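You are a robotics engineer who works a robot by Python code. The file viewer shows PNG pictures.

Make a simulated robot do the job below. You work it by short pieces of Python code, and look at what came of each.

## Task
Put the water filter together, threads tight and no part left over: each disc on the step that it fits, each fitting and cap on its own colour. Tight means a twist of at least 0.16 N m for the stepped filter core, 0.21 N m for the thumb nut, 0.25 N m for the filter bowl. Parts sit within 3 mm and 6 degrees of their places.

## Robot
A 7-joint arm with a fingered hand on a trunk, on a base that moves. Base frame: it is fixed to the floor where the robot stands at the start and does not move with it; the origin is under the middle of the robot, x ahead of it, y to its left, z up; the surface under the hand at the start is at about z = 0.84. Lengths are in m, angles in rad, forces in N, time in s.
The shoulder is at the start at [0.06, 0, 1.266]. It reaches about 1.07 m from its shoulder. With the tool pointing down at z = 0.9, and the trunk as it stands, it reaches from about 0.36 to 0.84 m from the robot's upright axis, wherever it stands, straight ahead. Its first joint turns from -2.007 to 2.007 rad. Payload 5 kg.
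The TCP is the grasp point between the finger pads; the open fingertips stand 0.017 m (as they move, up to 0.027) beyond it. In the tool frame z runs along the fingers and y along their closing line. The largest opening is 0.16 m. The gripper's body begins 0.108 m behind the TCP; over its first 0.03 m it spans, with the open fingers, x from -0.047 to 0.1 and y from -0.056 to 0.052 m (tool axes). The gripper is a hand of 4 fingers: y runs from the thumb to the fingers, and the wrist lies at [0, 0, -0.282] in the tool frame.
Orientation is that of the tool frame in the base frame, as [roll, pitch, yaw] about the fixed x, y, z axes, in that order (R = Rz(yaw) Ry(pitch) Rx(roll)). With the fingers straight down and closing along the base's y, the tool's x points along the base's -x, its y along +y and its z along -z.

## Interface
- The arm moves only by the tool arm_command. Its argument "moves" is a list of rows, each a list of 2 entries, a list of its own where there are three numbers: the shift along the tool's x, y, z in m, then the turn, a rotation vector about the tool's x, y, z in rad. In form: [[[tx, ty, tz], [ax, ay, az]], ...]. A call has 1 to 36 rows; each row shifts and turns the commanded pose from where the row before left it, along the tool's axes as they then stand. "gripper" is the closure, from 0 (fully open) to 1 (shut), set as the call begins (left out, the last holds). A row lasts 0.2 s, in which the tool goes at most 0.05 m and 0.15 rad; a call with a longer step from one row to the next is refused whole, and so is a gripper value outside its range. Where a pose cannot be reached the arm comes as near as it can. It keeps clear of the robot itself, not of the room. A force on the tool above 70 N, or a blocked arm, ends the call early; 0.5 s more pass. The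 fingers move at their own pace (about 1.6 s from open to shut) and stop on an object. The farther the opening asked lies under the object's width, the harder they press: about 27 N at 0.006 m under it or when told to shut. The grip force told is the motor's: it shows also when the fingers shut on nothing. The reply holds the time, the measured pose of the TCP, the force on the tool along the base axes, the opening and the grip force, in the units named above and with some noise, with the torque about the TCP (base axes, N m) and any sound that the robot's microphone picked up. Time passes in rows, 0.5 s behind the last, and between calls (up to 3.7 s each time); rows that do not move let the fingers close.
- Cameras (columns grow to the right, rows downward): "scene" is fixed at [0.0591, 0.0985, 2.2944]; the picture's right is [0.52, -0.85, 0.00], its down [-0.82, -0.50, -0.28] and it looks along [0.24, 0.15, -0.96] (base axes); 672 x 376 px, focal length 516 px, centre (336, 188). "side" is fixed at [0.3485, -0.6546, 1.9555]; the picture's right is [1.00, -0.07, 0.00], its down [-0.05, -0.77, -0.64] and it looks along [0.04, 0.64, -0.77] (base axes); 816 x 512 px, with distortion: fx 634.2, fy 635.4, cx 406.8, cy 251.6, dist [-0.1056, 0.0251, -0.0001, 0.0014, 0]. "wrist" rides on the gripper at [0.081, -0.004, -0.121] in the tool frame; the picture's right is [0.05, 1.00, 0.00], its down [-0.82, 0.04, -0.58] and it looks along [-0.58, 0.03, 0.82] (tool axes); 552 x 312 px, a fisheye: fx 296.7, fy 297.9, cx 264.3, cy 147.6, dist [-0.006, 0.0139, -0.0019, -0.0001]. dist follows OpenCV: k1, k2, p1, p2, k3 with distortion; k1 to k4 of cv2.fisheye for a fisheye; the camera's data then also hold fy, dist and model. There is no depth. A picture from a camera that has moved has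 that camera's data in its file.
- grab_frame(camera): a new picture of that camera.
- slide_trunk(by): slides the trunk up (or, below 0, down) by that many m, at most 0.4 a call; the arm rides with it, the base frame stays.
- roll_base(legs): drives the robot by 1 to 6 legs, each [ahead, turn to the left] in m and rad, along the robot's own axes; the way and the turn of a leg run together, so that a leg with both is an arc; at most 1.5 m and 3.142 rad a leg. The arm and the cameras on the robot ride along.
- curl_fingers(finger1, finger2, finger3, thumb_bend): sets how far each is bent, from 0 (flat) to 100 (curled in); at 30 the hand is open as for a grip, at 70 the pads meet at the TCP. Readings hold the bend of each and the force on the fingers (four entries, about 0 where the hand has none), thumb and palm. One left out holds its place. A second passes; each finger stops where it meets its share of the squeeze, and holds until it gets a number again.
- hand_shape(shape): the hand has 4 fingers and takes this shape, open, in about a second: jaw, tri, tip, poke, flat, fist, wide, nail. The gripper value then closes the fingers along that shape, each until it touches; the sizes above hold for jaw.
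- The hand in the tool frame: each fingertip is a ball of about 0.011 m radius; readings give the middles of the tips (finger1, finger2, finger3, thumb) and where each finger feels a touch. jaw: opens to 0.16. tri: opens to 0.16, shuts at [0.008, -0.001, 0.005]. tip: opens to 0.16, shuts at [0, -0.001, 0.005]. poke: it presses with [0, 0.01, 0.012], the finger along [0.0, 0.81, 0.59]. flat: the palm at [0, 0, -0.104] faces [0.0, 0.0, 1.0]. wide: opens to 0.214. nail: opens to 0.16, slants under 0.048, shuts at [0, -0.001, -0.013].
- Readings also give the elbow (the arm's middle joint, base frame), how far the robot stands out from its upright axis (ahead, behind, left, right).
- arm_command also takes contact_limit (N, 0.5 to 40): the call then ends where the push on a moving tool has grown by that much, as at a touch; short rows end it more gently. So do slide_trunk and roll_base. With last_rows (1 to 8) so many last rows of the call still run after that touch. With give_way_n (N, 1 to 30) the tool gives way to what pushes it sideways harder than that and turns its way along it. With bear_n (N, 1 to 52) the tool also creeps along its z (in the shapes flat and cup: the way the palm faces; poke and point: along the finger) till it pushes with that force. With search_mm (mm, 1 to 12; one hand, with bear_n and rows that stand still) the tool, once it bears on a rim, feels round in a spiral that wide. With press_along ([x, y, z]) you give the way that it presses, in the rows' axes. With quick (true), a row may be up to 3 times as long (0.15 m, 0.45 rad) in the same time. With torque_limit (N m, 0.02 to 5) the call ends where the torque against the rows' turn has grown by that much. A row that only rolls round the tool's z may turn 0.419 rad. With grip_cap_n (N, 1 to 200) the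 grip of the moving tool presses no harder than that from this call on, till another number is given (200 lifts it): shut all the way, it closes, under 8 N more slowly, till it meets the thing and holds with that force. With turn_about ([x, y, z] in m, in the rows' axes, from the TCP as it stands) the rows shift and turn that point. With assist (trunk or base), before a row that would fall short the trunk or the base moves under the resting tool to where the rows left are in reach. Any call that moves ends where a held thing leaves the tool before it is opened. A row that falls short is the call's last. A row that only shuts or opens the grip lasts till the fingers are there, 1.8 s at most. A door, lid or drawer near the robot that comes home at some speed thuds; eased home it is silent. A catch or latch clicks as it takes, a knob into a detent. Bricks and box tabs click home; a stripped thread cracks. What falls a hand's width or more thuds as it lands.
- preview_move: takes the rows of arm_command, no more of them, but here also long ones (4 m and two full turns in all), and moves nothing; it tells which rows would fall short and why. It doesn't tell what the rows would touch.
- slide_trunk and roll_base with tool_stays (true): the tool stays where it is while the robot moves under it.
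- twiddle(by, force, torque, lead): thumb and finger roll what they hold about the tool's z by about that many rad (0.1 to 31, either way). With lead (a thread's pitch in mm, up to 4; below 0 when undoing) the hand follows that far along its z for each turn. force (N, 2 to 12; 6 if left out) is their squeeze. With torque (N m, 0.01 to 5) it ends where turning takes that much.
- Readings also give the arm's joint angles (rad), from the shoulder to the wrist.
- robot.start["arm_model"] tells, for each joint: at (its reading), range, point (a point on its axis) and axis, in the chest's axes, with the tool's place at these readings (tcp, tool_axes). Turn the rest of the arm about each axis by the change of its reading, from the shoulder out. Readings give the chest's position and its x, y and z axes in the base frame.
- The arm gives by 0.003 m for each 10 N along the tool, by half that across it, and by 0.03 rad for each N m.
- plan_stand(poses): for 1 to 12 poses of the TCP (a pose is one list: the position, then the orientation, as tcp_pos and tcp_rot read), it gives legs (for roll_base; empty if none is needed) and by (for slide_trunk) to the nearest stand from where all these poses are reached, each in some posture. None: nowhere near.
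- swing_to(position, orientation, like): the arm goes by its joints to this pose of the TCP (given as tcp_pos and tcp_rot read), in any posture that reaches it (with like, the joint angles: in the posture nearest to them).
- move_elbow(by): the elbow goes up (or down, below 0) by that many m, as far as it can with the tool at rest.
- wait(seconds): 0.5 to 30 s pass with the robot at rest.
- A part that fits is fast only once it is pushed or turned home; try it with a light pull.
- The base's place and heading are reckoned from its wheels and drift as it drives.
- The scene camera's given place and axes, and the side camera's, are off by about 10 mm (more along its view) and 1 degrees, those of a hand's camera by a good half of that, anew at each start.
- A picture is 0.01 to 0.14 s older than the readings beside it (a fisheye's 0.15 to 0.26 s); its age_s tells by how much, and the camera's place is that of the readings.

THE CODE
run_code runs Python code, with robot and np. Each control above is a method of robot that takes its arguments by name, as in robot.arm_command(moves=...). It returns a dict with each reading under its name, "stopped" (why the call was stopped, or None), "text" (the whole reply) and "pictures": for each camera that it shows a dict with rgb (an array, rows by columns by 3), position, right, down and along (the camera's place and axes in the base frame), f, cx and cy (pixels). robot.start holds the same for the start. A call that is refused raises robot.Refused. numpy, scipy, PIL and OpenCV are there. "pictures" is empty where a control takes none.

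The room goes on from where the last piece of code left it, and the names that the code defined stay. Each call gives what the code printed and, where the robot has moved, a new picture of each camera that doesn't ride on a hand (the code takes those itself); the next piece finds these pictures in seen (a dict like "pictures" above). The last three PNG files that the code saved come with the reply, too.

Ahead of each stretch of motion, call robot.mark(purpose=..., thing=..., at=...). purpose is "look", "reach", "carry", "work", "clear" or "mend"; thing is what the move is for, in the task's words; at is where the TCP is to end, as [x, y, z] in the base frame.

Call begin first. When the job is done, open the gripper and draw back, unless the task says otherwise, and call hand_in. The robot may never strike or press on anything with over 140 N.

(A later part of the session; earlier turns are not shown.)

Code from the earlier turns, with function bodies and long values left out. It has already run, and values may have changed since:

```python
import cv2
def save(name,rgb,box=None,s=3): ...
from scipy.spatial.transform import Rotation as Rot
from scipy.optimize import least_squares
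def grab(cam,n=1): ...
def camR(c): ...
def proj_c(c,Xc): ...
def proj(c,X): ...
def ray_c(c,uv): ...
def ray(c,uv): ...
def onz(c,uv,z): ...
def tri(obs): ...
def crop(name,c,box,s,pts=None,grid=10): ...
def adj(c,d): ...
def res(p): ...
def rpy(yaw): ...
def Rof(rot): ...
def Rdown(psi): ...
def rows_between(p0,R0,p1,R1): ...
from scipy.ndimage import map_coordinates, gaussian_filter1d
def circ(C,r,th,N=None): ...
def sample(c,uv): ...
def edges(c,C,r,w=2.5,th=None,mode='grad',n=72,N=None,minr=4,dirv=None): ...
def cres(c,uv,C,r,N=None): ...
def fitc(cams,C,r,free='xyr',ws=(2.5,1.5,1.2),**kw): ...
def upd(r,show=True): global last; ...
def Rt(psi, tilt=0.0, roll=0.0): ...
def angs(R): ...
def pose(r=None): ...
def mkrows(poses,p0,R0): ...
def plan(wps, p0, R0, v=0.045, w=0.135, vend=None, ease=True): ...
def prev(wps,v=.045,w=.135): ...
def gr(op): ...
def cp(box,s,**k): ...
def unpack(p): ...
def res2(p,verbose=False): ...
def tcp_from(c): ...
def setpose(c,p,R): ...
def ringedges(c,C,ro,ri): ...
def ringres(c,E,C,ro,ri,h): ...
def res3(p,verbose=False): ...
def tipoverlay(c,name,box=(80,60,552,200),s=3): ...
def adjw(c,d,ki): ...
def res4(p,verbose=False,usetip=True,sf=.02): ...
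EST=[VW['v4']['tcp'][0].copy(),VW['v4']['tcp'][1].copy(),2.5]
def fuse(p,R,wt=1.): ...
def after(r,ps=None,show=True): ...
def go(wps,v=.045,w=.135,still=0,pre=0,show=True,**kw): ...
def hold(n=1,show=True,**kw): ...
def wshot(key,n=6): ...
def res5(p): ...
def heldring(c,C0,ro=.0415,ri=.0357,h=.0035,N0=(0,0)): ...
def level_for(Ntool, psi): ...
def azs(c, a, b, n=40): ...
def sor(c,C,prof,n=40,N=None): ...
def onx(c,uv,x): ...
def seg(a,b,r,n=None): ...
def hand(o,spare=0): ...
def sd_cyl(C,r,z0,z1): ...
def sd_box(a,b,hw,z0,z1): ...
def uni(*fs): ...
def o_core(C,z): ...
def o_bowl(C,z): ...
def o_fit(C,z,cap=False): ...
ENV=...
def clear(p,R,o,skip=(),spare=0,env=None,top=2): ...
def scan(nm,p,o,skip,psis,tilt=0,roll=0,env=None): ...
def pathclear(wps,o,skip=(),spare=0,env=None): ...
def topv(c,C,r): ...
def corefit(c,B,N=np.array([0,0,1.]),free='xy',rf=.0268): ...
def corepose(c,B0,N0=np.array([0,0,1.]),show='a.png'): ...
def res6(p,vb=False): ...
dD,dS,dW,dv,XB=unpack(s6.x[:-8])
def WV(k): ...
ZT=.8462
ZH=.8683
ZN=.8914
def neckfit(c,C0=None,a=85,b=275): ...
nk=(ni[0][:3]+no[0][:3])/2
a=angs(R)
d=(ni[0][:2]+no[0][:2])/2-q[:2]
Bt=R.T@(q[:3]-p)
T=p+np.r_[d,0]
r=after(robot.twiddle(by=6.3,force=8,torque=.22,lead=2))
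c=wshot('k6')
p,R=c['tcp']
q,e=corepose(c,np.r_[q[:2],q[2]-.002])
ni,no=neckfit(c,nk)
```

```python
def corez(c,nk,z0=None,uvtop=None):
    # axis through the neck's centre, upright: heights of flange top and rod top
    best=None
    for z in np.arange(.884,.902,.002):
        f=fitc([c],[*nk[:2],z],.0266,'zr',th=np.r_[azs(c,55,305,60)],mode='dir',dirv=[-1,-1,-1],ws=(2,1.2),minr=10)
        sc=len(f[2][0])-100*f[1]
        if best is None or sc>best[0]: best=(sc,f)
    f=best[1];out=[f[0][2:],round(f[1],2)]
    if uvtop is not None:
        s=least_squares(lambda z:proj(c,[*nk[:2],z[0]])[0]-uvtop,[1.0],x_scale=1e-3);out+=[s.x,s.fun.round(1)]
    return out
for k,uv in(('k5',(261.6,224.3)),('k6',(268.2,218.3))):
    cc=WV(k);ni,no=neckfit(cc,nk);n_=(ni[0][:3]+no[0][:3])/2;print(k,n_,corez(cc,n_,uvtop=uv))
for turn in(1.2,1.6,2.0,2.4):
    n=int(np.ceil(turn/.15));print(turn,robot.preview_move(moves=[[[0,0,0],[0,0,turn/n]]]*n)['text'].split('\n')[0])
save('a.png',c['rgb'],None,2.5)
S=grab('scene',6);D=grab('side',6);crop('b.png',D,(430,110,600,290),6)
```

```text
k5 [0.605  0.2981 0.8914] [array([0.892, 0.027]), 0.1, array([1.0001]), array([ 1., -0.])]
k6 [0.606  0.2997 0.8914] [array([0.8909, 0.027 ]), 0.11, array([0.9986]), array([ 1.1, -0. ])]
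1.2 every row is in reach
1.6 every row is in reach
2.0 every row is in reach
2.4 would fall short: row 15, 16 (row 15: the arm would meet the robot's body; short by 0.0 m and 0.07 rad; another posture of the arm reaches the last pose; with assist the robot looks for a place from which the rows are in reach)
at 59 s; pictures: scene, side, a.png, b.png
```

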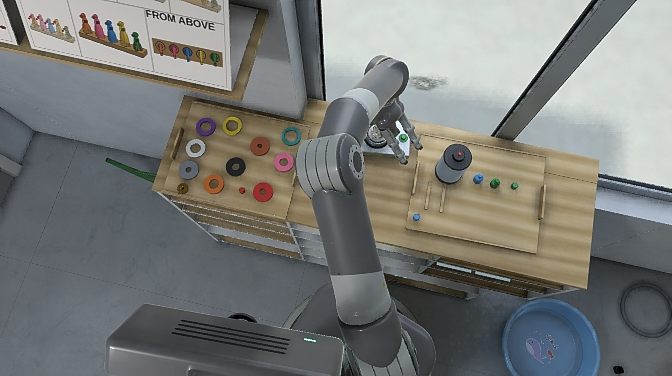

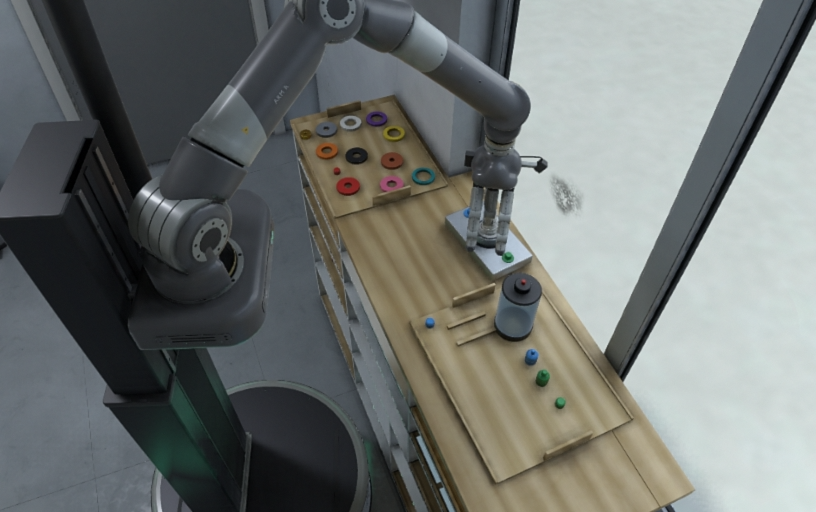

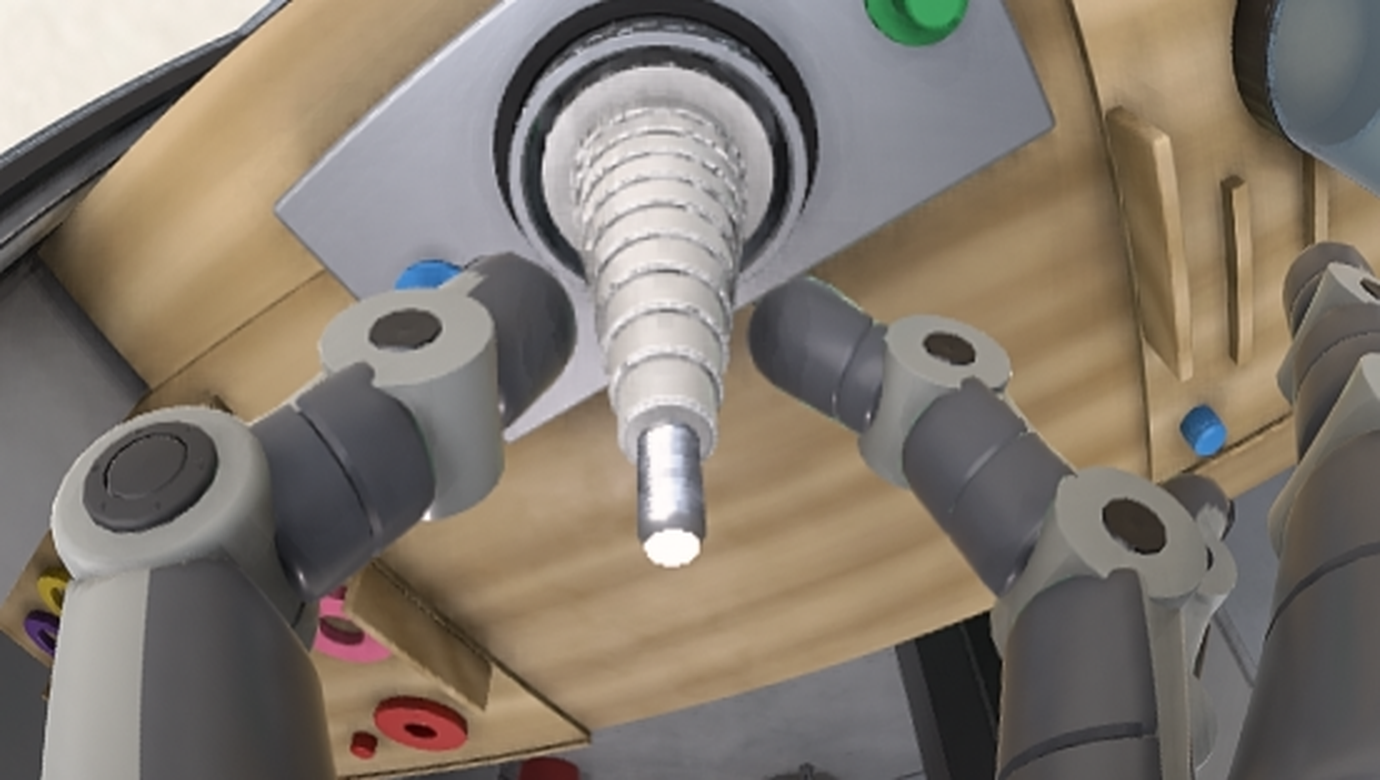

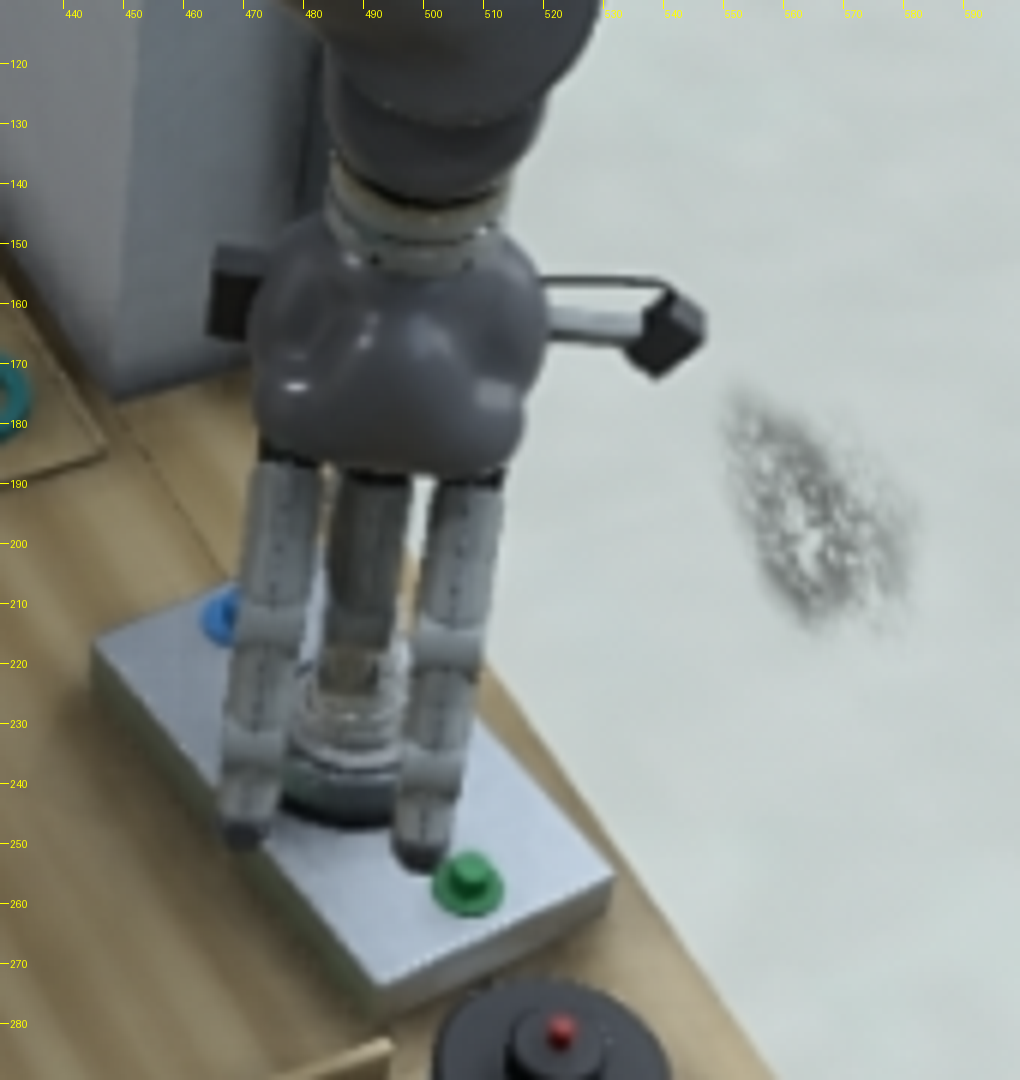

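```python
def angs(R,ref=None):
    a=Rot.from_matrix(R@np.diag([-1.,1,-1])).as_euler('ZYX');y=a[0]
    if ref is not None: y+=2*np.pi*np.round((ref-y)/2/np.pi)
    return np.array([y,-a[1],-a[2]])
Z0=[[0,0,0],[0,0,0]]
def roll(ang,step=.4,pre=0,post=0,show=True,**kw):
    n=int(np.ceil(abs(ang)/step-1e-9));p,R=EST[0].copy(),EST[1]
    return after(robot.arm_command(moves=[Z0]*pre+[[[0,0,0],[0,0,float(ang/n)]]]*n+[Z0]*post,**kw),(p,R),show)
AX=np.array([.6056,.2992])
robot.mark(purpose='work',thing='stepped filter core',at=[.6056,.2992,.946])
r=go([(*AX,.9462,2.87,0)],v=.005,gripper=gr(.034))
r=roll(1.7,.35,pre=1,gripper=gr(.018),torque_limit=.2);print(r['joint angles'],r['elbow'],r['finger forces'],r['bend'],r.get('touch'))
c=wshot('k7');ni,no=neckfit(c,nk);n_=(ni[0][:3]+no[0][:3])/2;print(n_,corez(c,n_));crop('a.png',c,(195,0,335,245),4)
```

```text
t 60.0 stop: None | pos [0.6043 0.2982 0.9468] psi/tilt [ 2.865 -0.005 -0.005] F [-0.3, -0.2, 0.2] M [-0.01, 0.02, 0.01] open 0.0331 grip 0.1
t 62.1 stop: None | pos [0.6054 0.2994 0.9445] psi/tilt [1.163 0.001 0.004] F [-0.8, 2.0, 1.1] M [0.08, 0.05, 0.06] open 0.021 grip 12.7
[-1.148, 1.208, -1.054, 1.511, 0.766, 1.309, 3.019] [0.2398, 0.3227, 1.3881] [0.1, 10.5, 0.0, 0.0, 9.2, 0.0] [25.0, 65.0, 27.0, 65.0] [None, [-0.0002, 0.0119, 0.0058], None, [0.0011, -0.0126, 0.004]]
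shot k7 tcp [0.6047 0.2993 0.9456] [1.1622 0.0014 0.0033]
[0.6052 0.2982 0.8914] [array([0.8901, 0.027 ]), 0.1]
at 62 s; pictures: scene, side, a.png
```

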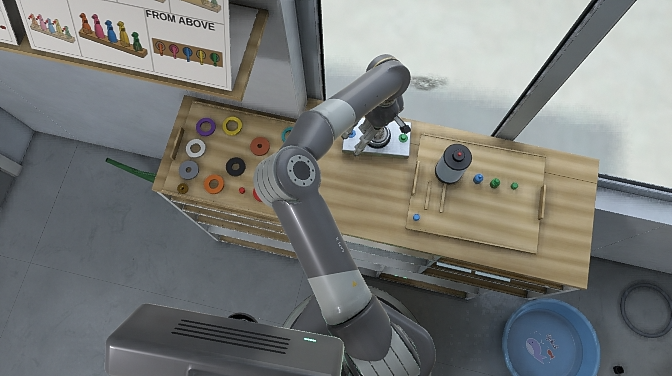

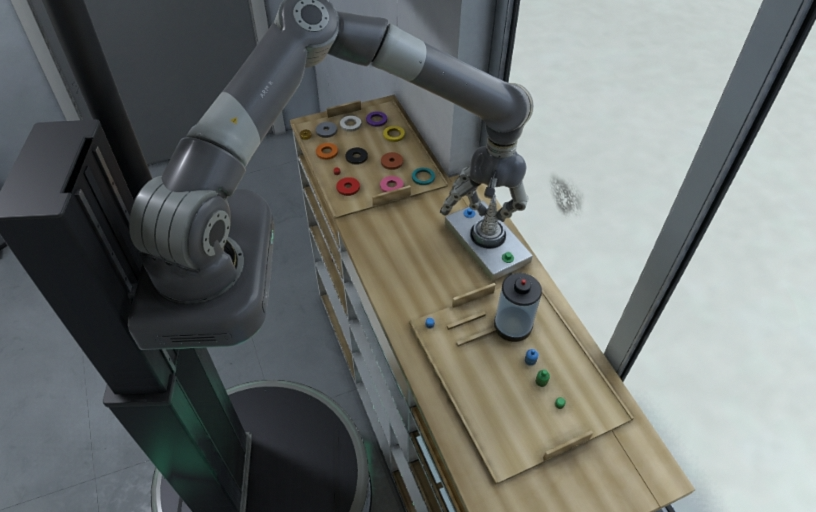

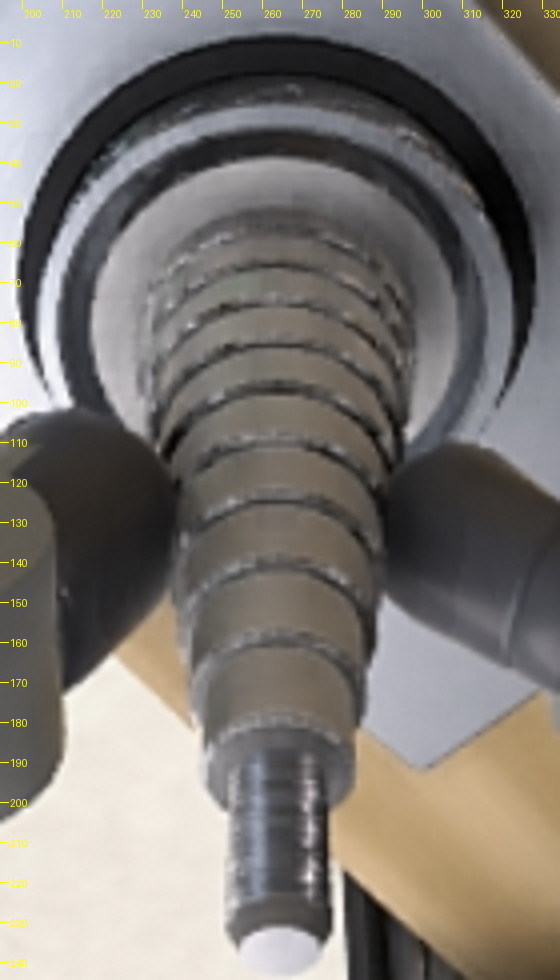

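```python
for i in range(5):
    r=roll(-1.68,.415,pre=1,gripper=gr(.032),show=False)
    r=roll(1.68,.28,pre=1,gripper=gr(.018),torque_limit=.17)
    c=wshot('k8',3);ni,no=neckfit(c,nk);n_=(ni[0][:3]+no[0][:3])/2;print(n_,corez(c,n_),r.get('sound'))
    if r['stopped']: break
print(r['text'])
```

```text
t 67.6 stop: None | pos [0.6051 0.2989 0.9446] psi/tilt [1.163 0.005 0.007] F [0.4, 1.5, -3.1] M [0.0, 0.03, 0.03] open 0.0204 grip 11.1
shot k8 tcp [0.6045 0.299  0.9449] [1.1628 0.0056 0.0065]
[0.6049 0.2983 0.8914] [array([0.8894, 0.0269]), 0.13] None
t 72.7 stop: None | pos [0.6047 0.2989 0.9478] psi/tilt [1.16  0.005 0.005] F [0.9, 1.2, -0.6] M [0.0, -0.07, 0.07] open 0.0214 grip 15.4
shot k8 tcp [0.6045 0.299  0.9472] [1.1594 0.0047 0.0048]
[0.6052 0.2986 0.8914] [array([0.8892, 0.0269]), 0.09] None
t 78.2 stop: None | pos [0.6044 0.2992 0.946 ] psi/tilt [1.164 0.001 0.004] F [0.0, 2.4, -0.8] M [0.04, 0.02, 0.06] open 0.0216 grip 17.2
shot k8 tcp [0.604  0.2989 0.9461] [1.163  0.0011 0.0036]
[0.6048 0.2983 0.8914] [array([0.889, 0.027]), 0.1] None
t 82.8 stop: None | pos [0.6061 0.299  0.947 ] psi/tilt [1.165 0.002 0.005] F [2.2, 2.3, 0.7] M [0.01, -0.01, 0.04] open 0.0207 grip 12.8
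shot k8 tcp [0.6044 0.2987 0.9464] [1.1646 0.0022 0.0045]
[0.6055 0.2984 0.8914] [array([0.8886, 0.027 ]), 0.12] None
t 87.6 stop: None | pos [0.6042 0.2995 0.9479] psi/tilt [1.164 0.003 0.009] F [-0.4, 2.0, 0.1] M [0.02, 0.0, 0.06] open 0.0201 grip 8.4
shot k8 tcp [0.6042 0.2988 0.9471] [1.1625 0.0034 0.0088]
[0.6053 0.2982 0.8914] [array([0.8883, 0.027 ]), 0.1] None
clock: 87.6
tcp_pos: [0.6042, 0.2995, 0.9479]
tcp_rot: [-3.133, 0.003, -1.978]
contact_force: [-0.4, 2.0, 0.1]
moment: [0.02, 0.0, 0.06]
opening: 0.0201
grasp_force: 8.4
shape: tip
bend: [27.0, 66.0, 15.0, 64.0]
finger forces: [0.1, 8.0, 0.1, 0.0, 7.2, 0.1]
fingertips: [[0.0299, 0.0948, 0.0032], [0.0002, 0.0192, 0.0054], [-0.0295, 0.1079, -0.0005], [0.0, -0.0231, 0.0038]]
touch: [-, [-0.0001, 0.0123, 0.0058], -, [-0.0001, -0.0124, 0.0064]]
joint angles: [-1.192, 1.272, -1.152, 1.52, 0.831, 1.396, 2.955]
elbow: [0.2307, 0.3321, 1.3638]
joints allow a turn about the tool's z of: [0.349, -6.283]
trunk travel left (down, up): [-0.875, 0.115]
robot x, y, heading: [-0.0012, 0.0051, 0.001]
stands out: [0.682, 0.302, 0.414, 0.345]
chest position: [-0.0006, 0.0006, 1.2641]
chest axes: [[1.0, 0.0, -0.0001], [0.0, 1.0, -0.0005], [0.0001, 0.0005, 1.0]]
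at 88 s; pictures: scene, side
```

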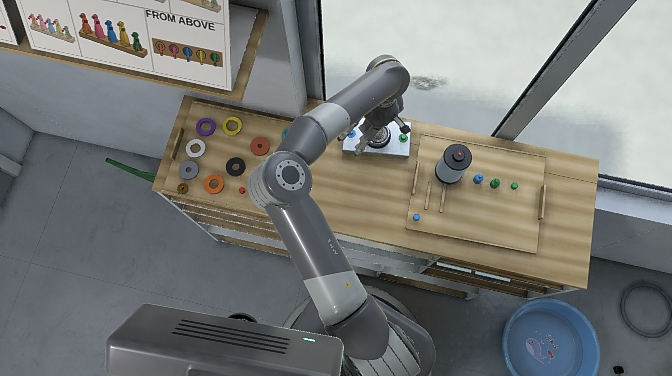

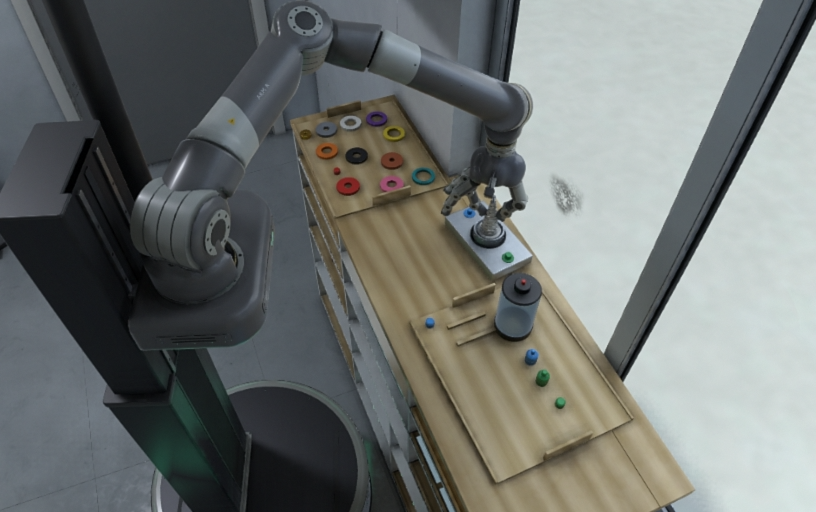

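```python
back=-1.68
for i in range(6):
    r=roll(back,.415,pre=1,gripper=gr(.032),show=False);back=-1.6
    r=roll(1.6,.25,pre=1,gripper=gr(.015),grip_cap_n=16,torque_limit=.15)
    c=wshot('k8',3);ni,no=neckfit(c,nk);n_=(ni[0][:3]+no[0][:3])/2;print(n_,corez(c,n_),r.get('sound'),r['bend'],r['elbow'])
    if r['stopped'] or r['moment'][2]>.12: break
print(r['text'])
```

```text
t 92.8 stop: None | pos [0.6044 0.2976 0.9459] psi/tilt [ 1.241 -0.002  0.007] F [-1.6, 1.2, 0.7] M [0.02, 0.01, 0.03] open 0.0206 grip 16.2
shot k8 tcp [0.6045 0.2982 0.9457] [ 1.2409 -0.0019  0.0067]
[0.6057 0.2983 0.8914] [array([0.8878, 0.0271]), 0.17] None [23.0, 66.0, 27.0, 65.0] [0.2349, 0.3327, 1.3672]
t 97.5 stop: None | pos [0.6037 0.2954 0.9485] psi/tilt [1.248 0.001 0.008] F [-0.3, -2.0, 3.4] M [0.02, 0.05, 0.15] open 0.0207 grip 16.1
shot k8 tcp [0.6032 0.2959 0.9481] [ 1.2479 -0.0001  0.0073]
[0.6048 0.2972 0.8914] [array([0.8876, 0.0271]), 0.22] None [16.0, 66.0, 22.0, 65.0] [0.2342, 0.3327, 1.3711]
clock: 97.5
tcp_pos: [0.6037, 0.2954, 0.9485]
tcp_rot: [-3.134, 0.001, -1.894]
contact_force: [-0.3, -2.0, 3.4]
moment: [0.02, 0.05, 0.15]
opening: 0.0207
grasp_force: 16.1
shape: tip
bend: [16.0, 66.0, 22.0, 65.0]
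finger forces: [0.0, 12.7, 0.0, 0.1, 11.6, 0.0]
fingertips: [[0.0305, 0.1073, 0.0005], [0.0004, 0.0192, 0.0047], [-0.03, 0.0992, 0.0031], [0.0003, -0.0214, 0.0029]]
touch: [-, [-0.0007, 0.012, 0.008], -, [-0.0018, -0.0125, 0.0061]]
joint angles: [-1.183, 1.258, -1.134, 1.522, 0.815, 1.381, 2.878]
elbow: [0.2342, 0.3327, 1.3711]
joints allow a turn about the tool's z of: [0.349, -6.283]
trunk travel left (down, up): [-0.875, 0.115]
robot x, y, heading: [-0.0012, 0.0051, 0.001]
stands out: [0.682, 0.302, 0.411, 0.345]
chest position: [-0.0005, -0.0003, 1.2655]
chest axes: [[1.0, -0.0002, 0.0002], [0.0002, 1.0, 0.0001], [-0.0002, -0.0001, 1.0]]
at 98 s; pictures: scene, side
```

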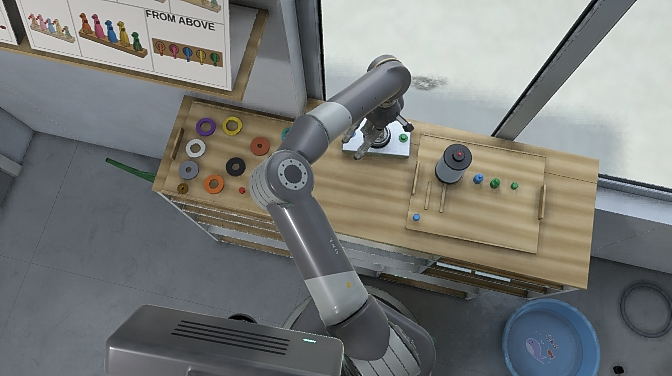

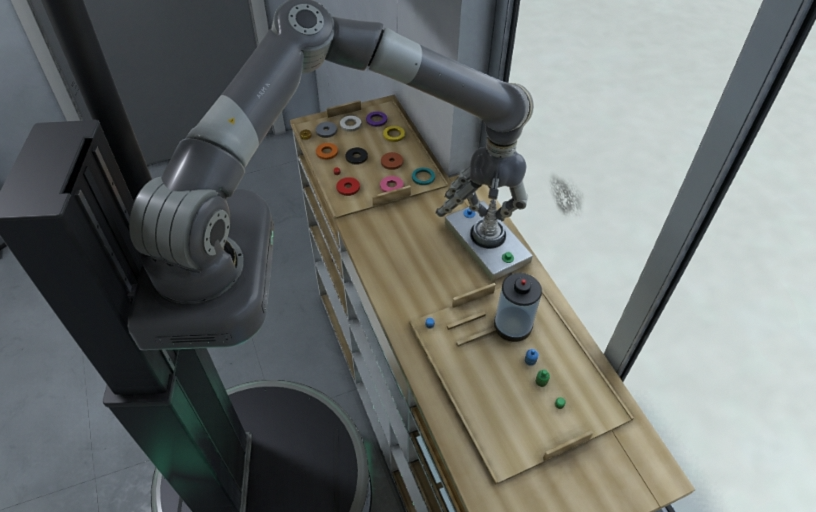

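```python
r=roll(.12,.06,pre=1,post=2,gripper=gr(.012),grip_cap_n=200,torque_limit=.14);print(r['finger forces'],r['bend'],r.get('mean force'),r.get('sound'),r.get('touch'))
```

```text
t 99.1 stop: stopped in row 5: the torque grew by the amount asked; the commanded pose is now the measured one | pos [0.6032 0.2963 0.9485] psi/tilt [1.13  0.001 0.008] F [-0.7, -2.2, 0.3] M [0.0, 0.13, 0.23] open 0.0203 grip 26.6
[0.1, 23.2, 0.0, 0.0, 21.1, 0.0] [18.0, 67.0, 27.0, 65.0] [-2.25, -2.77, 5.19] None [None, [-0.0008, 0.0119, 0.0079], None, [-0.0018, -0.0112, 0.0055]]
at 99 s; pictures: scene, side
```

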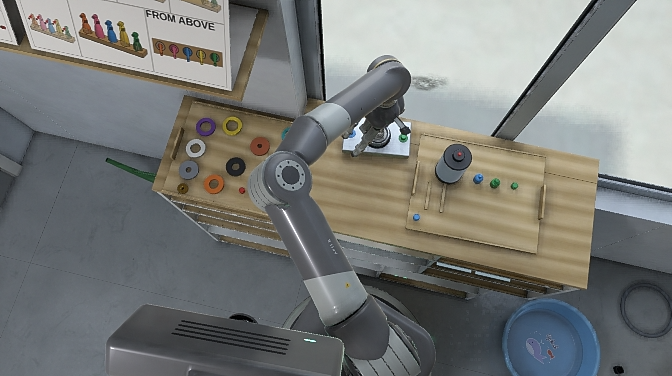

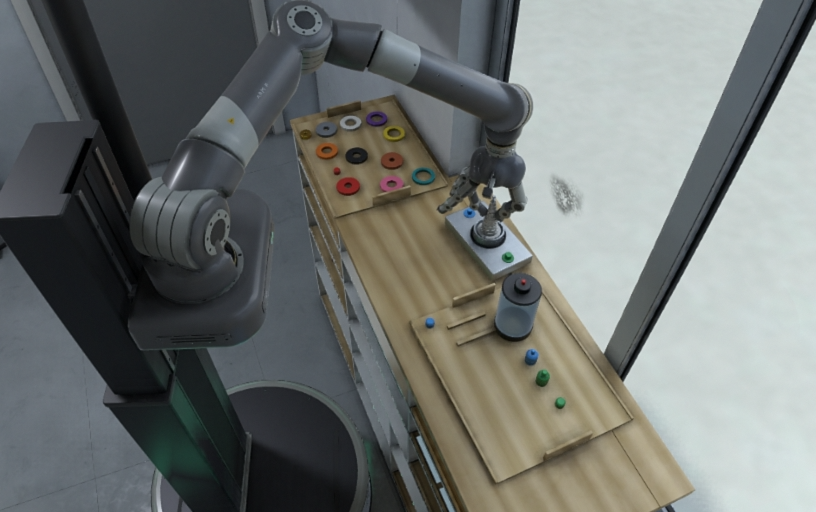

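```python
GSP=np.array([.6394,.2286]);BSP=np.array([.5703,.3693]);NECK=np.array([.605,.2986,ZN])
ENV['core']=o_core(NECK,ZH);ENV['bowl']=o_bowl(XB['rpin'],ZT);ENV['gfit']=o_fit(XB['gfit'],ZT);ENV['bfit']=o_fit(XB['bfit'],ZT)
PS=np.arange(1.1,3.0,.2)
scan('gfit',[*XB['gfit'][:2],.869],.04,['gfit'],PS)
scan('gcap',[*XB['gcap'][:2],.865],.032,['gcap','gfit','bfit'],PS)
for tl in(0,.1,.15): scan('bfit',[*XB['bfit'][:2],.869],.04,['bfit','gfit'],PS,tl)
scan('bcap',[*XB['bcap'][:2],.865],.032,['bcap'],PS)
for tl in(0,.1):
    scan('place blue',[*BSP,ZH+.023],.036,['head'],PS,tl)
scan('place green',[*GSP,ZH+.023],.036,['head'],PS)
# look at the bowl-side geometry of the hand in the side picture
D=grab('side',6);crop('a.png',D,(430,120,560,270),7)
```

```text
-- gfit tilt 0
1.1:13.4 f2-bfit/13.4; 1.3:19.5 f2-bfit/19.5; 1.5:25.5 f2-bfit/25.5; 1.7:31.2 f2-bfit/31.2; 1.9:34.1 th-bfit/34.1; 2.1:28.2 th-bfit/28.2; 2.3:22 th-bfit/22; 2.5:15.4 th-bfit/15.4; 2.7:8.6 th-bfit/8.6; 2.9:1.6 th-bfit/1.6
-- gcap tilt 0
1.1:34.8 th-RH2/34.8; 1.3:41.9 th-RH2/41.9; 1.5:49.5 th-RH2/49.5; 1.7:47.1 th-mull/47.1; 1.9:45.2 th-mull/41.4; 2.1:27 f1-RH2/22.8; 2.3:3.7 f1-RH2/6; 2.5:-6.3 f1-RH2/-8.4; 2.7:8.2 f1-RH2/-11.4; 2.9:-6.3 f3-RH2/-3.4
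-- bfit tilt 0
1.1:-17.4 f3-bowl/-17.4; 1.3:-7.2 f3-bowl/-7.2; 1.5:1.8 palm-bowl/1.8; 1.7:4.7 palm-bowl/4.7; 1.9:5 palm-bowl/5; 2.1:2.5 palm-bowl/2.5; 2.3:-1.7 palm-bowl/-1.7; 2.5:-4.1 palm-bowl/-4.1; 2.7:-4.7 palm-bowl/-4.7; 2.9:-12 th-bowl/-12
-- bfit tilt 0.1
1.1:-8.4 f3-bowl/-9.1; 1.3:2.9 f3-bowl/2.7; 1.5:12.4 f3-bowl/12.4; 1.7:14.2 box-bowl/14.2; 1.9:14.5 box-bowl/14.5; 2.1:13.8 box-bowl/13.8; 2.3:8.8 palm-bowl/8.8; 2.5:4.2 palm-bowl/4.2; 2.7:1.3 palm-bowl/1.3; 2.9:-6.7 th-bowl/-6.7
-- bfit tilt 0.15
1.1:-4 f3-bowl/-5.3; 1.3:7.8 f3-bowl/7.3; 1.5:17.4 f3-bowl/16.6; 1.7:18.9 box-bowl/18.9; 1.9:19.2 box-bowl/19.2; 2.1:18.2 box-bowl/18.2; 2.3:14.4 palm-bowl/14.4; 2.5:9.1 palm-bowl/9.1; 2.7:5.1 palm-bowl/5.1; 2.9:-4.1 th-bowl/-4.1
-- bcap tilt 0
1.1:0.3 th-rail1/0.3; 1.3:-2.2 th-rail1/-2.2; 1.5:-1 th-rail1/-1; 1.7:3 th-rail1/3; 1.9:8.1 th-rail1/8.1; 2.1:13.6 th-rail1/13.6; 2.3:15.8 th-RH/15.8; 2.5:18.4 th-RH/18.4; 2.7:23.1 th-RH/23.1; 2.9:29.3 th-RH/29.3
-- place blue tilt 0
1.1:7.7 th-neck/7.7; 1.3:13.7 th-neck/13.7; 1.5:20 cam-core/20; 1.7:7.5 cam-core/7.5; 1.9:0.3 cam-core/0.3; 2.1:1.1 cam-core/1.1; 2.3:9.9 cam-core/9.9; 2.5:22.1 f1-core/21.9; 2.7:11.4 f1-core/9.1; 2.9:-0.6 f1-core/-6.1
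-- place blue tilt 0.1
1.1:7.6 th-neck/7.6; 1.3:7.1 palm-core/7.1; 1.5:9.1 palm-core/9.1; 1.7:7.7 cam-core/7.7; 1.9:-2.3 cam-core/-2.3; 2.1:-1.3 cam-core/-1.3; 2.3:9.7 cam-core/9.7; 2.5:10.6 palm-core/10.6; 2.7:1.9 f1-core/1.6; 2.9:-9.6 f1-core/-10.2
-- place green tilt 0
1.1:-4.6 f3-core/-10.6; 1.3:7.8 f3-core/4.7; 1.5:17.8 th-glass/17.8; 1.7:14 th-glass/14; 1.9:12.7 th-glass/12.7; 2.1:14 th-glass/3.1; 2.3:17.7 th-glass/3.7; 2.5:10.4 f1-bowl/12.4; 2.7:-7.2 f1-bowl/3.6; 2.9:-9.4 f1-bowl/1.1
at 99 s; pictures: a.png
```

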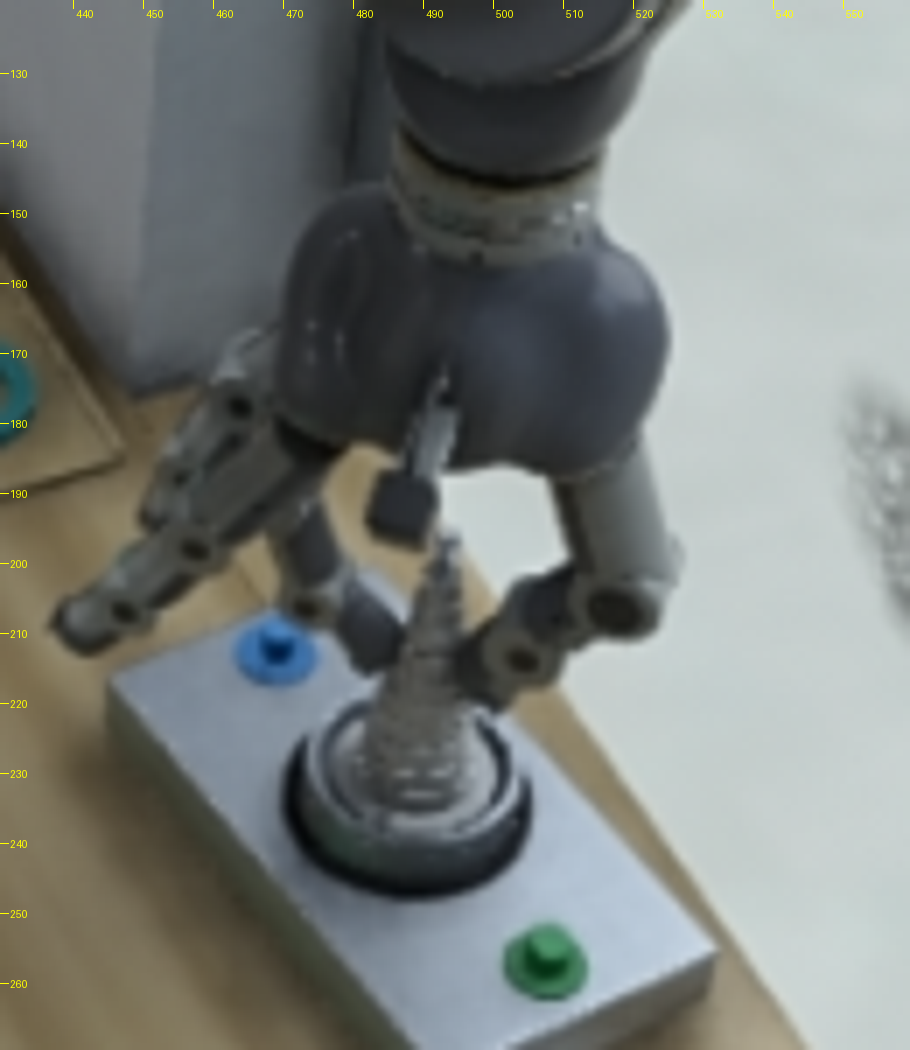

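```python
def fingermask(c,uv,grow=.0012):
    p,R=c['tcp'];T=c['tips'];o=T[1,1]-T[3,1]-.0235;H=hand(o);d=ray(c,uv);m=np.zeros(len(uv),bool)
    for k,i in(('f2',1),('th',3)):
        S=H[k].copy();S[:,1]+=(T[i,1]-S[0,1]);P=p+S[:,:3]@R.T-c['position']
        t=d@P.T;dist=np.sqrt(np.maximum((P**2).sum(1)[None]-t**2,0));m|=(dist<S[:,3]+grow).any(1)
    return m
def hulls(c,B,N,prof):
    th=np.linspace(0,2*np.pi,48,endpoint=False);Cs=[proj(c,circ(B+N*h,r/np.cos(np.pi/48)**.5,th,N)) for r,h in prof]
    return [cv2.convexHull(np.r_[a,b].astype(np.float32)).reshape(-1,2).astype(float) for a,b,pa,pb in zip(Cs[:-1],Cs[1:],prof[:-1],prof[1:]) if abs(pa[1]-pb[1])>1e-5]
def sdpoly(H,uv):
    a=H;b=np.roll(H,-1,0);e=b-a;L=np.linalg.norm(e,axis=1);ok=L>1e-3;a,e,L=a[ok],e[ok],L[ok];n=np.c_[e[:,1],-e[:,0]]/L[:,None]
    n*=np.sign(((a-H.mean(0))*n).sum(1))[:,None];D=uv@n.T-(a*n).sum(1);k=D.argmax(1);return D.max(1),n[k]
def sdsil(Hs,uv): return np.min([sdpoly(H,uv)[0] for H in Hs],axis=0)
def contour(Hs,step=1.5):
    P=[];Nn=[]
    for i,H in enumerate(Hs):
        Q=np.r_[H,H[:1]];s=np.r_[0,np.cumsum(np.linalg.norm(np.diff(Q,axis=0),axis=1))];u=np.arange(0,s[-1],step)
        q=np.c_[np.interp(u,s,Q[:,0]),np.interp(u,s,Q[:,1])];n=sdpoly(H,q)[1];ok=np.ones(len(q),bool)
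        for j,G in enumerate(Hs):
            if j!=i: ok&=sdpoly(G,q)[0]>(-.02 if j>i else .02)
        P.append(q[ok]);Nn.append(n[ok])
    return np.concatenate(P),np.concatenate(Nn)
def chroma(I,col):
    I=I/(I.sum(-1,keepdims=True)+20);col=np.array(col,float);col=col/(col.sum()+20);return np.linalg.norm(I-col,axis=-1)
def siledges(c,Hs,w,col=None,mask=True,minr=5,keep=None):
    P,Nn=contour(Hs);ok=(P[:,0]>3)&(P[:,0]<548)&(P[:,1]>3)&(P[:,1]<308)
    if mask: ok&=~fingermask(c,P)
    if keep is not None: ok&=keep(P,Nn)
    P,Nn=P[ok],Nn[ok];s=np.arange(-w-1.5,w+1.51,.1);I=gaussian_filter1d(sample(c,P[:,None]+s[None,:,None]*Nn[:,None]),5,axis=1)
    if col is None: g=np.linalg.norm(np.gradient(I,axis=1),axis=2)*10
    else: g=np.gradient(np.minimum(chroma(I,col),.25),axis=1)*10*400
    g=g[:,15:-15];k=g.argmax(1);ok=(k>0)&(k<g.shape[1]-1)&(g.max(1)>minr)
    return (P+s[15:-15][k][:,None]*Nn)[ok]
def silfit(c,B,prof,col,N=(0,0),sz=1e-5,st=1e-5,ws=(7,4,2.5),mask=True,keep=None,show=None,fine=(1.3,1.0),sc=6):
    q0=np.r_[B,N].astype(float);q=q0.copy()
    def nn(q): N=np.r_[q[3:],1];return N/np.linalg.norm(N)
    for w,cl in [(w,col) for w in ws]+[(w,None) for w in fine]:
        E=siledges(c,hulls(c,q[:3],nn(q),prof),w,cl,mask,keep=keep)
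        def f(x):
            qq=q0+x*[1e-3,1e-3,1e-3,.02,.02];return np.r_[sdsil(hulls(c,qq[:3],nn(qq),prof),E),(qq[2]-q0[2])/sz*.5,(qq[3:]-q0[3:])/st*.5]
        def loss(z):
            r=np.array([np.log1p(z),1/(1+z),-1/(1+z)**2]);r[0,-3:]=z[-3:];r[1,-3:]=1;r[2,-3:]=0;return r
        x0=(q-q0)/[1e-3,1e-3,1e-3,.02,.02]
        def jac(x): 
            f0=f(x);return np.array([(f(x+.03*e)-f0)/.03 for e in np.eye(5)]).T
        s=least_squares(f,x0,jac,loss=loss,f_scale=max(.3,w/5),max_nfev=15);q=q0+s.x*[1e-3,1e-3,1e-3,.02,.02]
    if show:
        P=contour(hulls(c,q[:3],nn(q),prof),2.5)[0];m=P.mean(0).astype(int);h=int(np.ptp(P,axis=0).max()/2+25)
        crop(show,c,(max(m[0]-h,0),max(m[1]-h,0),m[0]+h,m[1]+h),min(10,400/h),P)
    return q,round(float(np.median(abs(s.fun[:-3]))),2),round(float(np.median(s.fun[:-3])),2),len(E)
GREEN=(45,125,65);BLUE=(55,125,200);RED=(170,45,40)
def fitprof(rp): return [(.0118,0),(.0118,.0252),(.009,.028),(rp,.028),(rp,.038),(rp-.0009,.039)]
CAPP=[(.0082,0),(.0082,.0138),(.0074,.0147)]
for k in('v2','v4','k1'):
    print(k,silfit(WV(k),np.r_[XB['gfit'][:2],ZT],fitprof(.0052),GREEN,show='a.png' if k=='v4' else None))
    if k!='k1': print(k,silfit(WV(k),np.r_[XB['bfit'][:2],ZT],fitprof(.0037),BLUE))
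    if k!='v4': print(k,'caps',silfit(WV(k),np.r_[XB['gcap'][:2],ZT],CAPP,GREEN),silfit(WV(k),np.r_[XB['bcap'][:2],ZT],CAPP,BLUE,show='b.png'))
psi=1.55;g=np.r_[XB['gfit'][:2],ZT+.019]-Rt(psi)@[0,-.0014,.0052]
p=EST[0];wps=[(.586,.258,.972,1.2,0),(.585,.15,1.04,1.35,0),(.645,-.02,1.03,psi,0),(g[0],g[1],.94,psi,0),(*g,psi,0)]
print(pathclear(wps,.04,['gfit']));prev(wps)
```

```text
v2 (array([ 0.6619, -0.0718,  0.8462,  0.    ,  0.    ]), 0.2, 0.09, 58)
v2 (array([ 0.6486, -0.0235,  0.8462,  0.    ,  0.    ]), 0.15, 0.11, 54)
v2 caps (array([ 0.688 , -0.1234,  0.8462,  0.    , -0.    ]), 0.24, 0.23, 25) (array([ 0.4534,  0.0741,  0.8462, -0.    ,  0.    ]), 0.18, 0.05, 26)
v4 (array([ 0.6622, -0.0683,  0.8462,  0.    , -0.    ]), 0.21, 0.1, 97)
v4 (array([ 0.649 , -0.02  ,  0.8462,  0.    ,  0.    ]), 0.21, 0.19, 92)
k1 (array([ 0.6593, -0.0687,  0.8462, -0.    , -0.    ]), 0.22, -0.02, 41)
k1 caps (array([ 0.6838, -0.1208,  0.8462, -0.    ,  0.    ]), 0.26, 0.25, 40) (array([0.4521, 0.0756, 0.8462, 0.    , 0.    ]), 0.23, 0.23, 35)
((9.1, 'th', 'core'), array([0.6  , 0.291, 0.952]))
13 every row is in reach
at 99 s; pictures: scene, side, a.png, b.png
```

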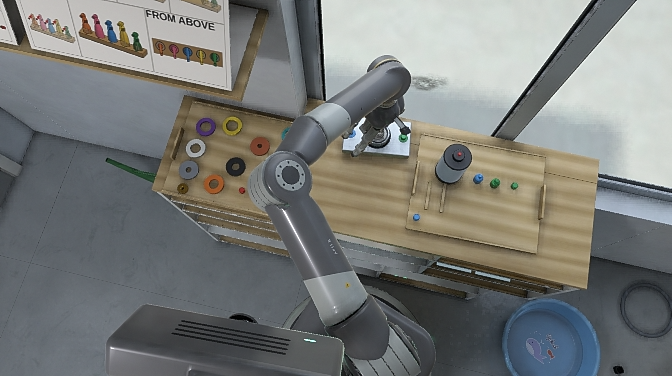

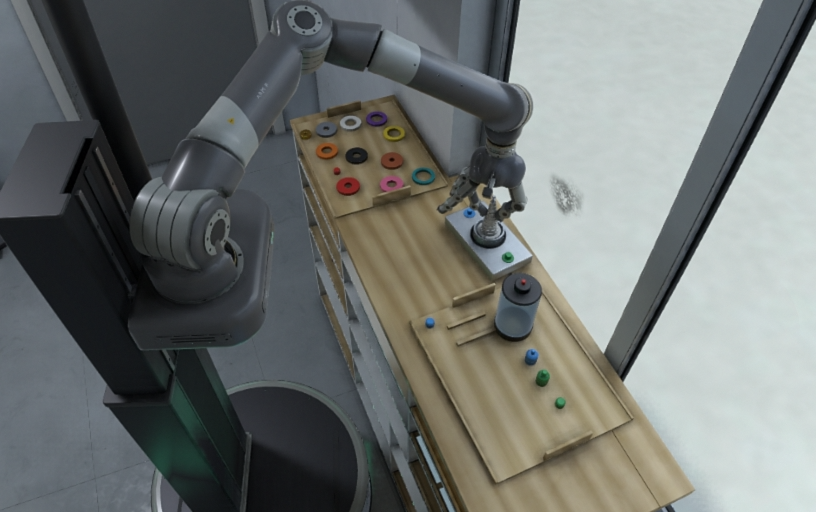

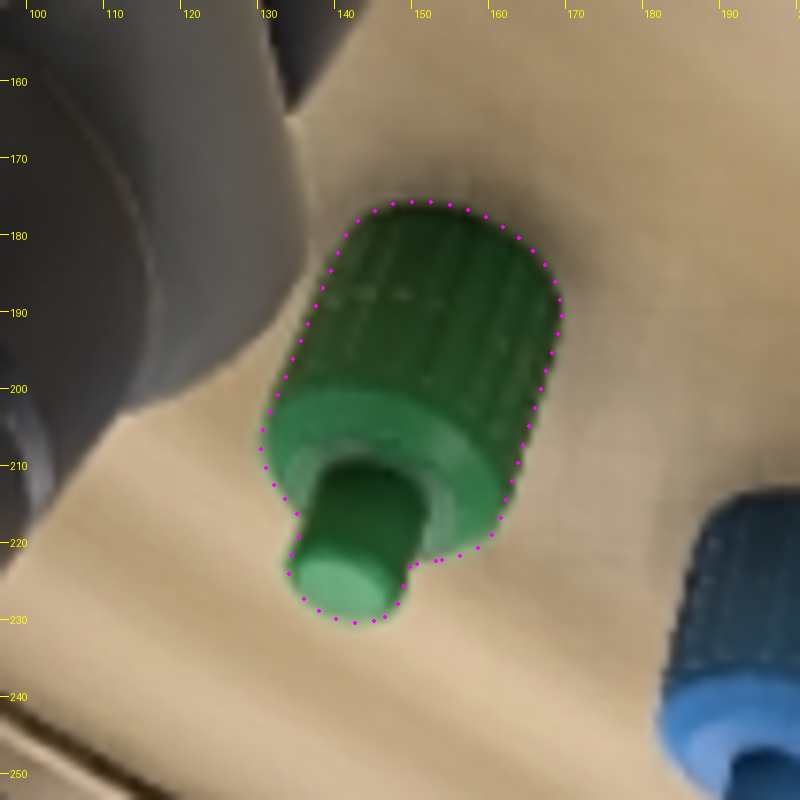

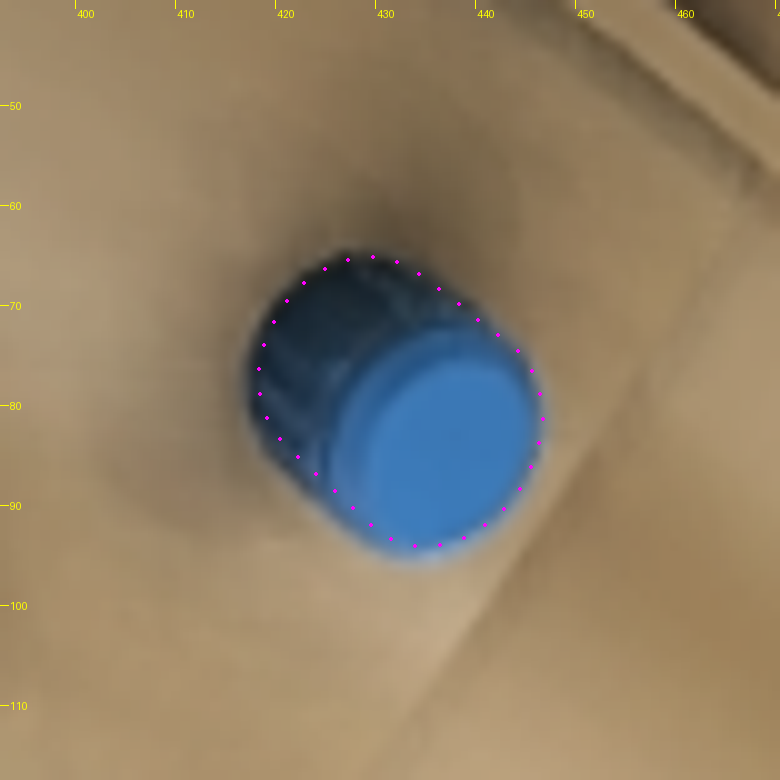

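```python
CAPP=[(.0087,0),(.0087,.0138),(.0072,.0155)]
robot.mark(purpose='clear',thing='stepped filter core',at=[.586,.258,.972])
r=hold(1,gripper=gr(.04))
robot.mark(purpose='reach',thing='green fitting',at=[float(a) for a in g])
r=go(wps,v=.04);print(r['joint angles'],r['elbow'])
c=wshot('g1');p,R=c['tcp'];save('b.png',c['rgb'],None,2)
q,*e=silfit(c,np.r_[XB['gfit'][:2],ZT],fitprof(.0052),GREEN,show='a.png');print(q,e,R.T@(q[:3]+[0,0,.019]-p))
print(silfit(c,np.r_[XB['bfit'][:2],ZT],fitprof(.0037),BLUE))
```

```text
t 100.6 stop: None | pos [0.6035 0.2968 0.9481] psi/tilt [1.125 0.002 0.011] F [0.5, 0.0, 0.0] M [0.01, 0.01, -0.02] open 0.0398 grip 0.1
t 104.8 stop: None | pos [ 0.6607 -0.0698  0.8702] psi/tilt [ 1.551 -0.005 -0.004] F [-0.3, -0.2, -0.7] M [0.01, -0.03, -0.02] open 0.0397 grip 0.1
[-0.49, 1.26, -0.923, 1.536, 0.848, 1.138, 2.044] [0.4071, 0.1464, 1.3603]
shot g1 tcp [ 0.6606 -0.0692  0.8703] [ 1.5494 -0.0053 -0.0031]
[ 0.661  -0.0681  0.8462  0.      0.    ] [0.29, 0.22, 92] [-0.0011 -0.0005  0.0051]
(array([ 0.6472, -0.019 ,  0.8462, -0.    ,  0.    ]), 0.35, 0.29, 77)
at 105 s; pictures: scene, side, b.png, a.png
```

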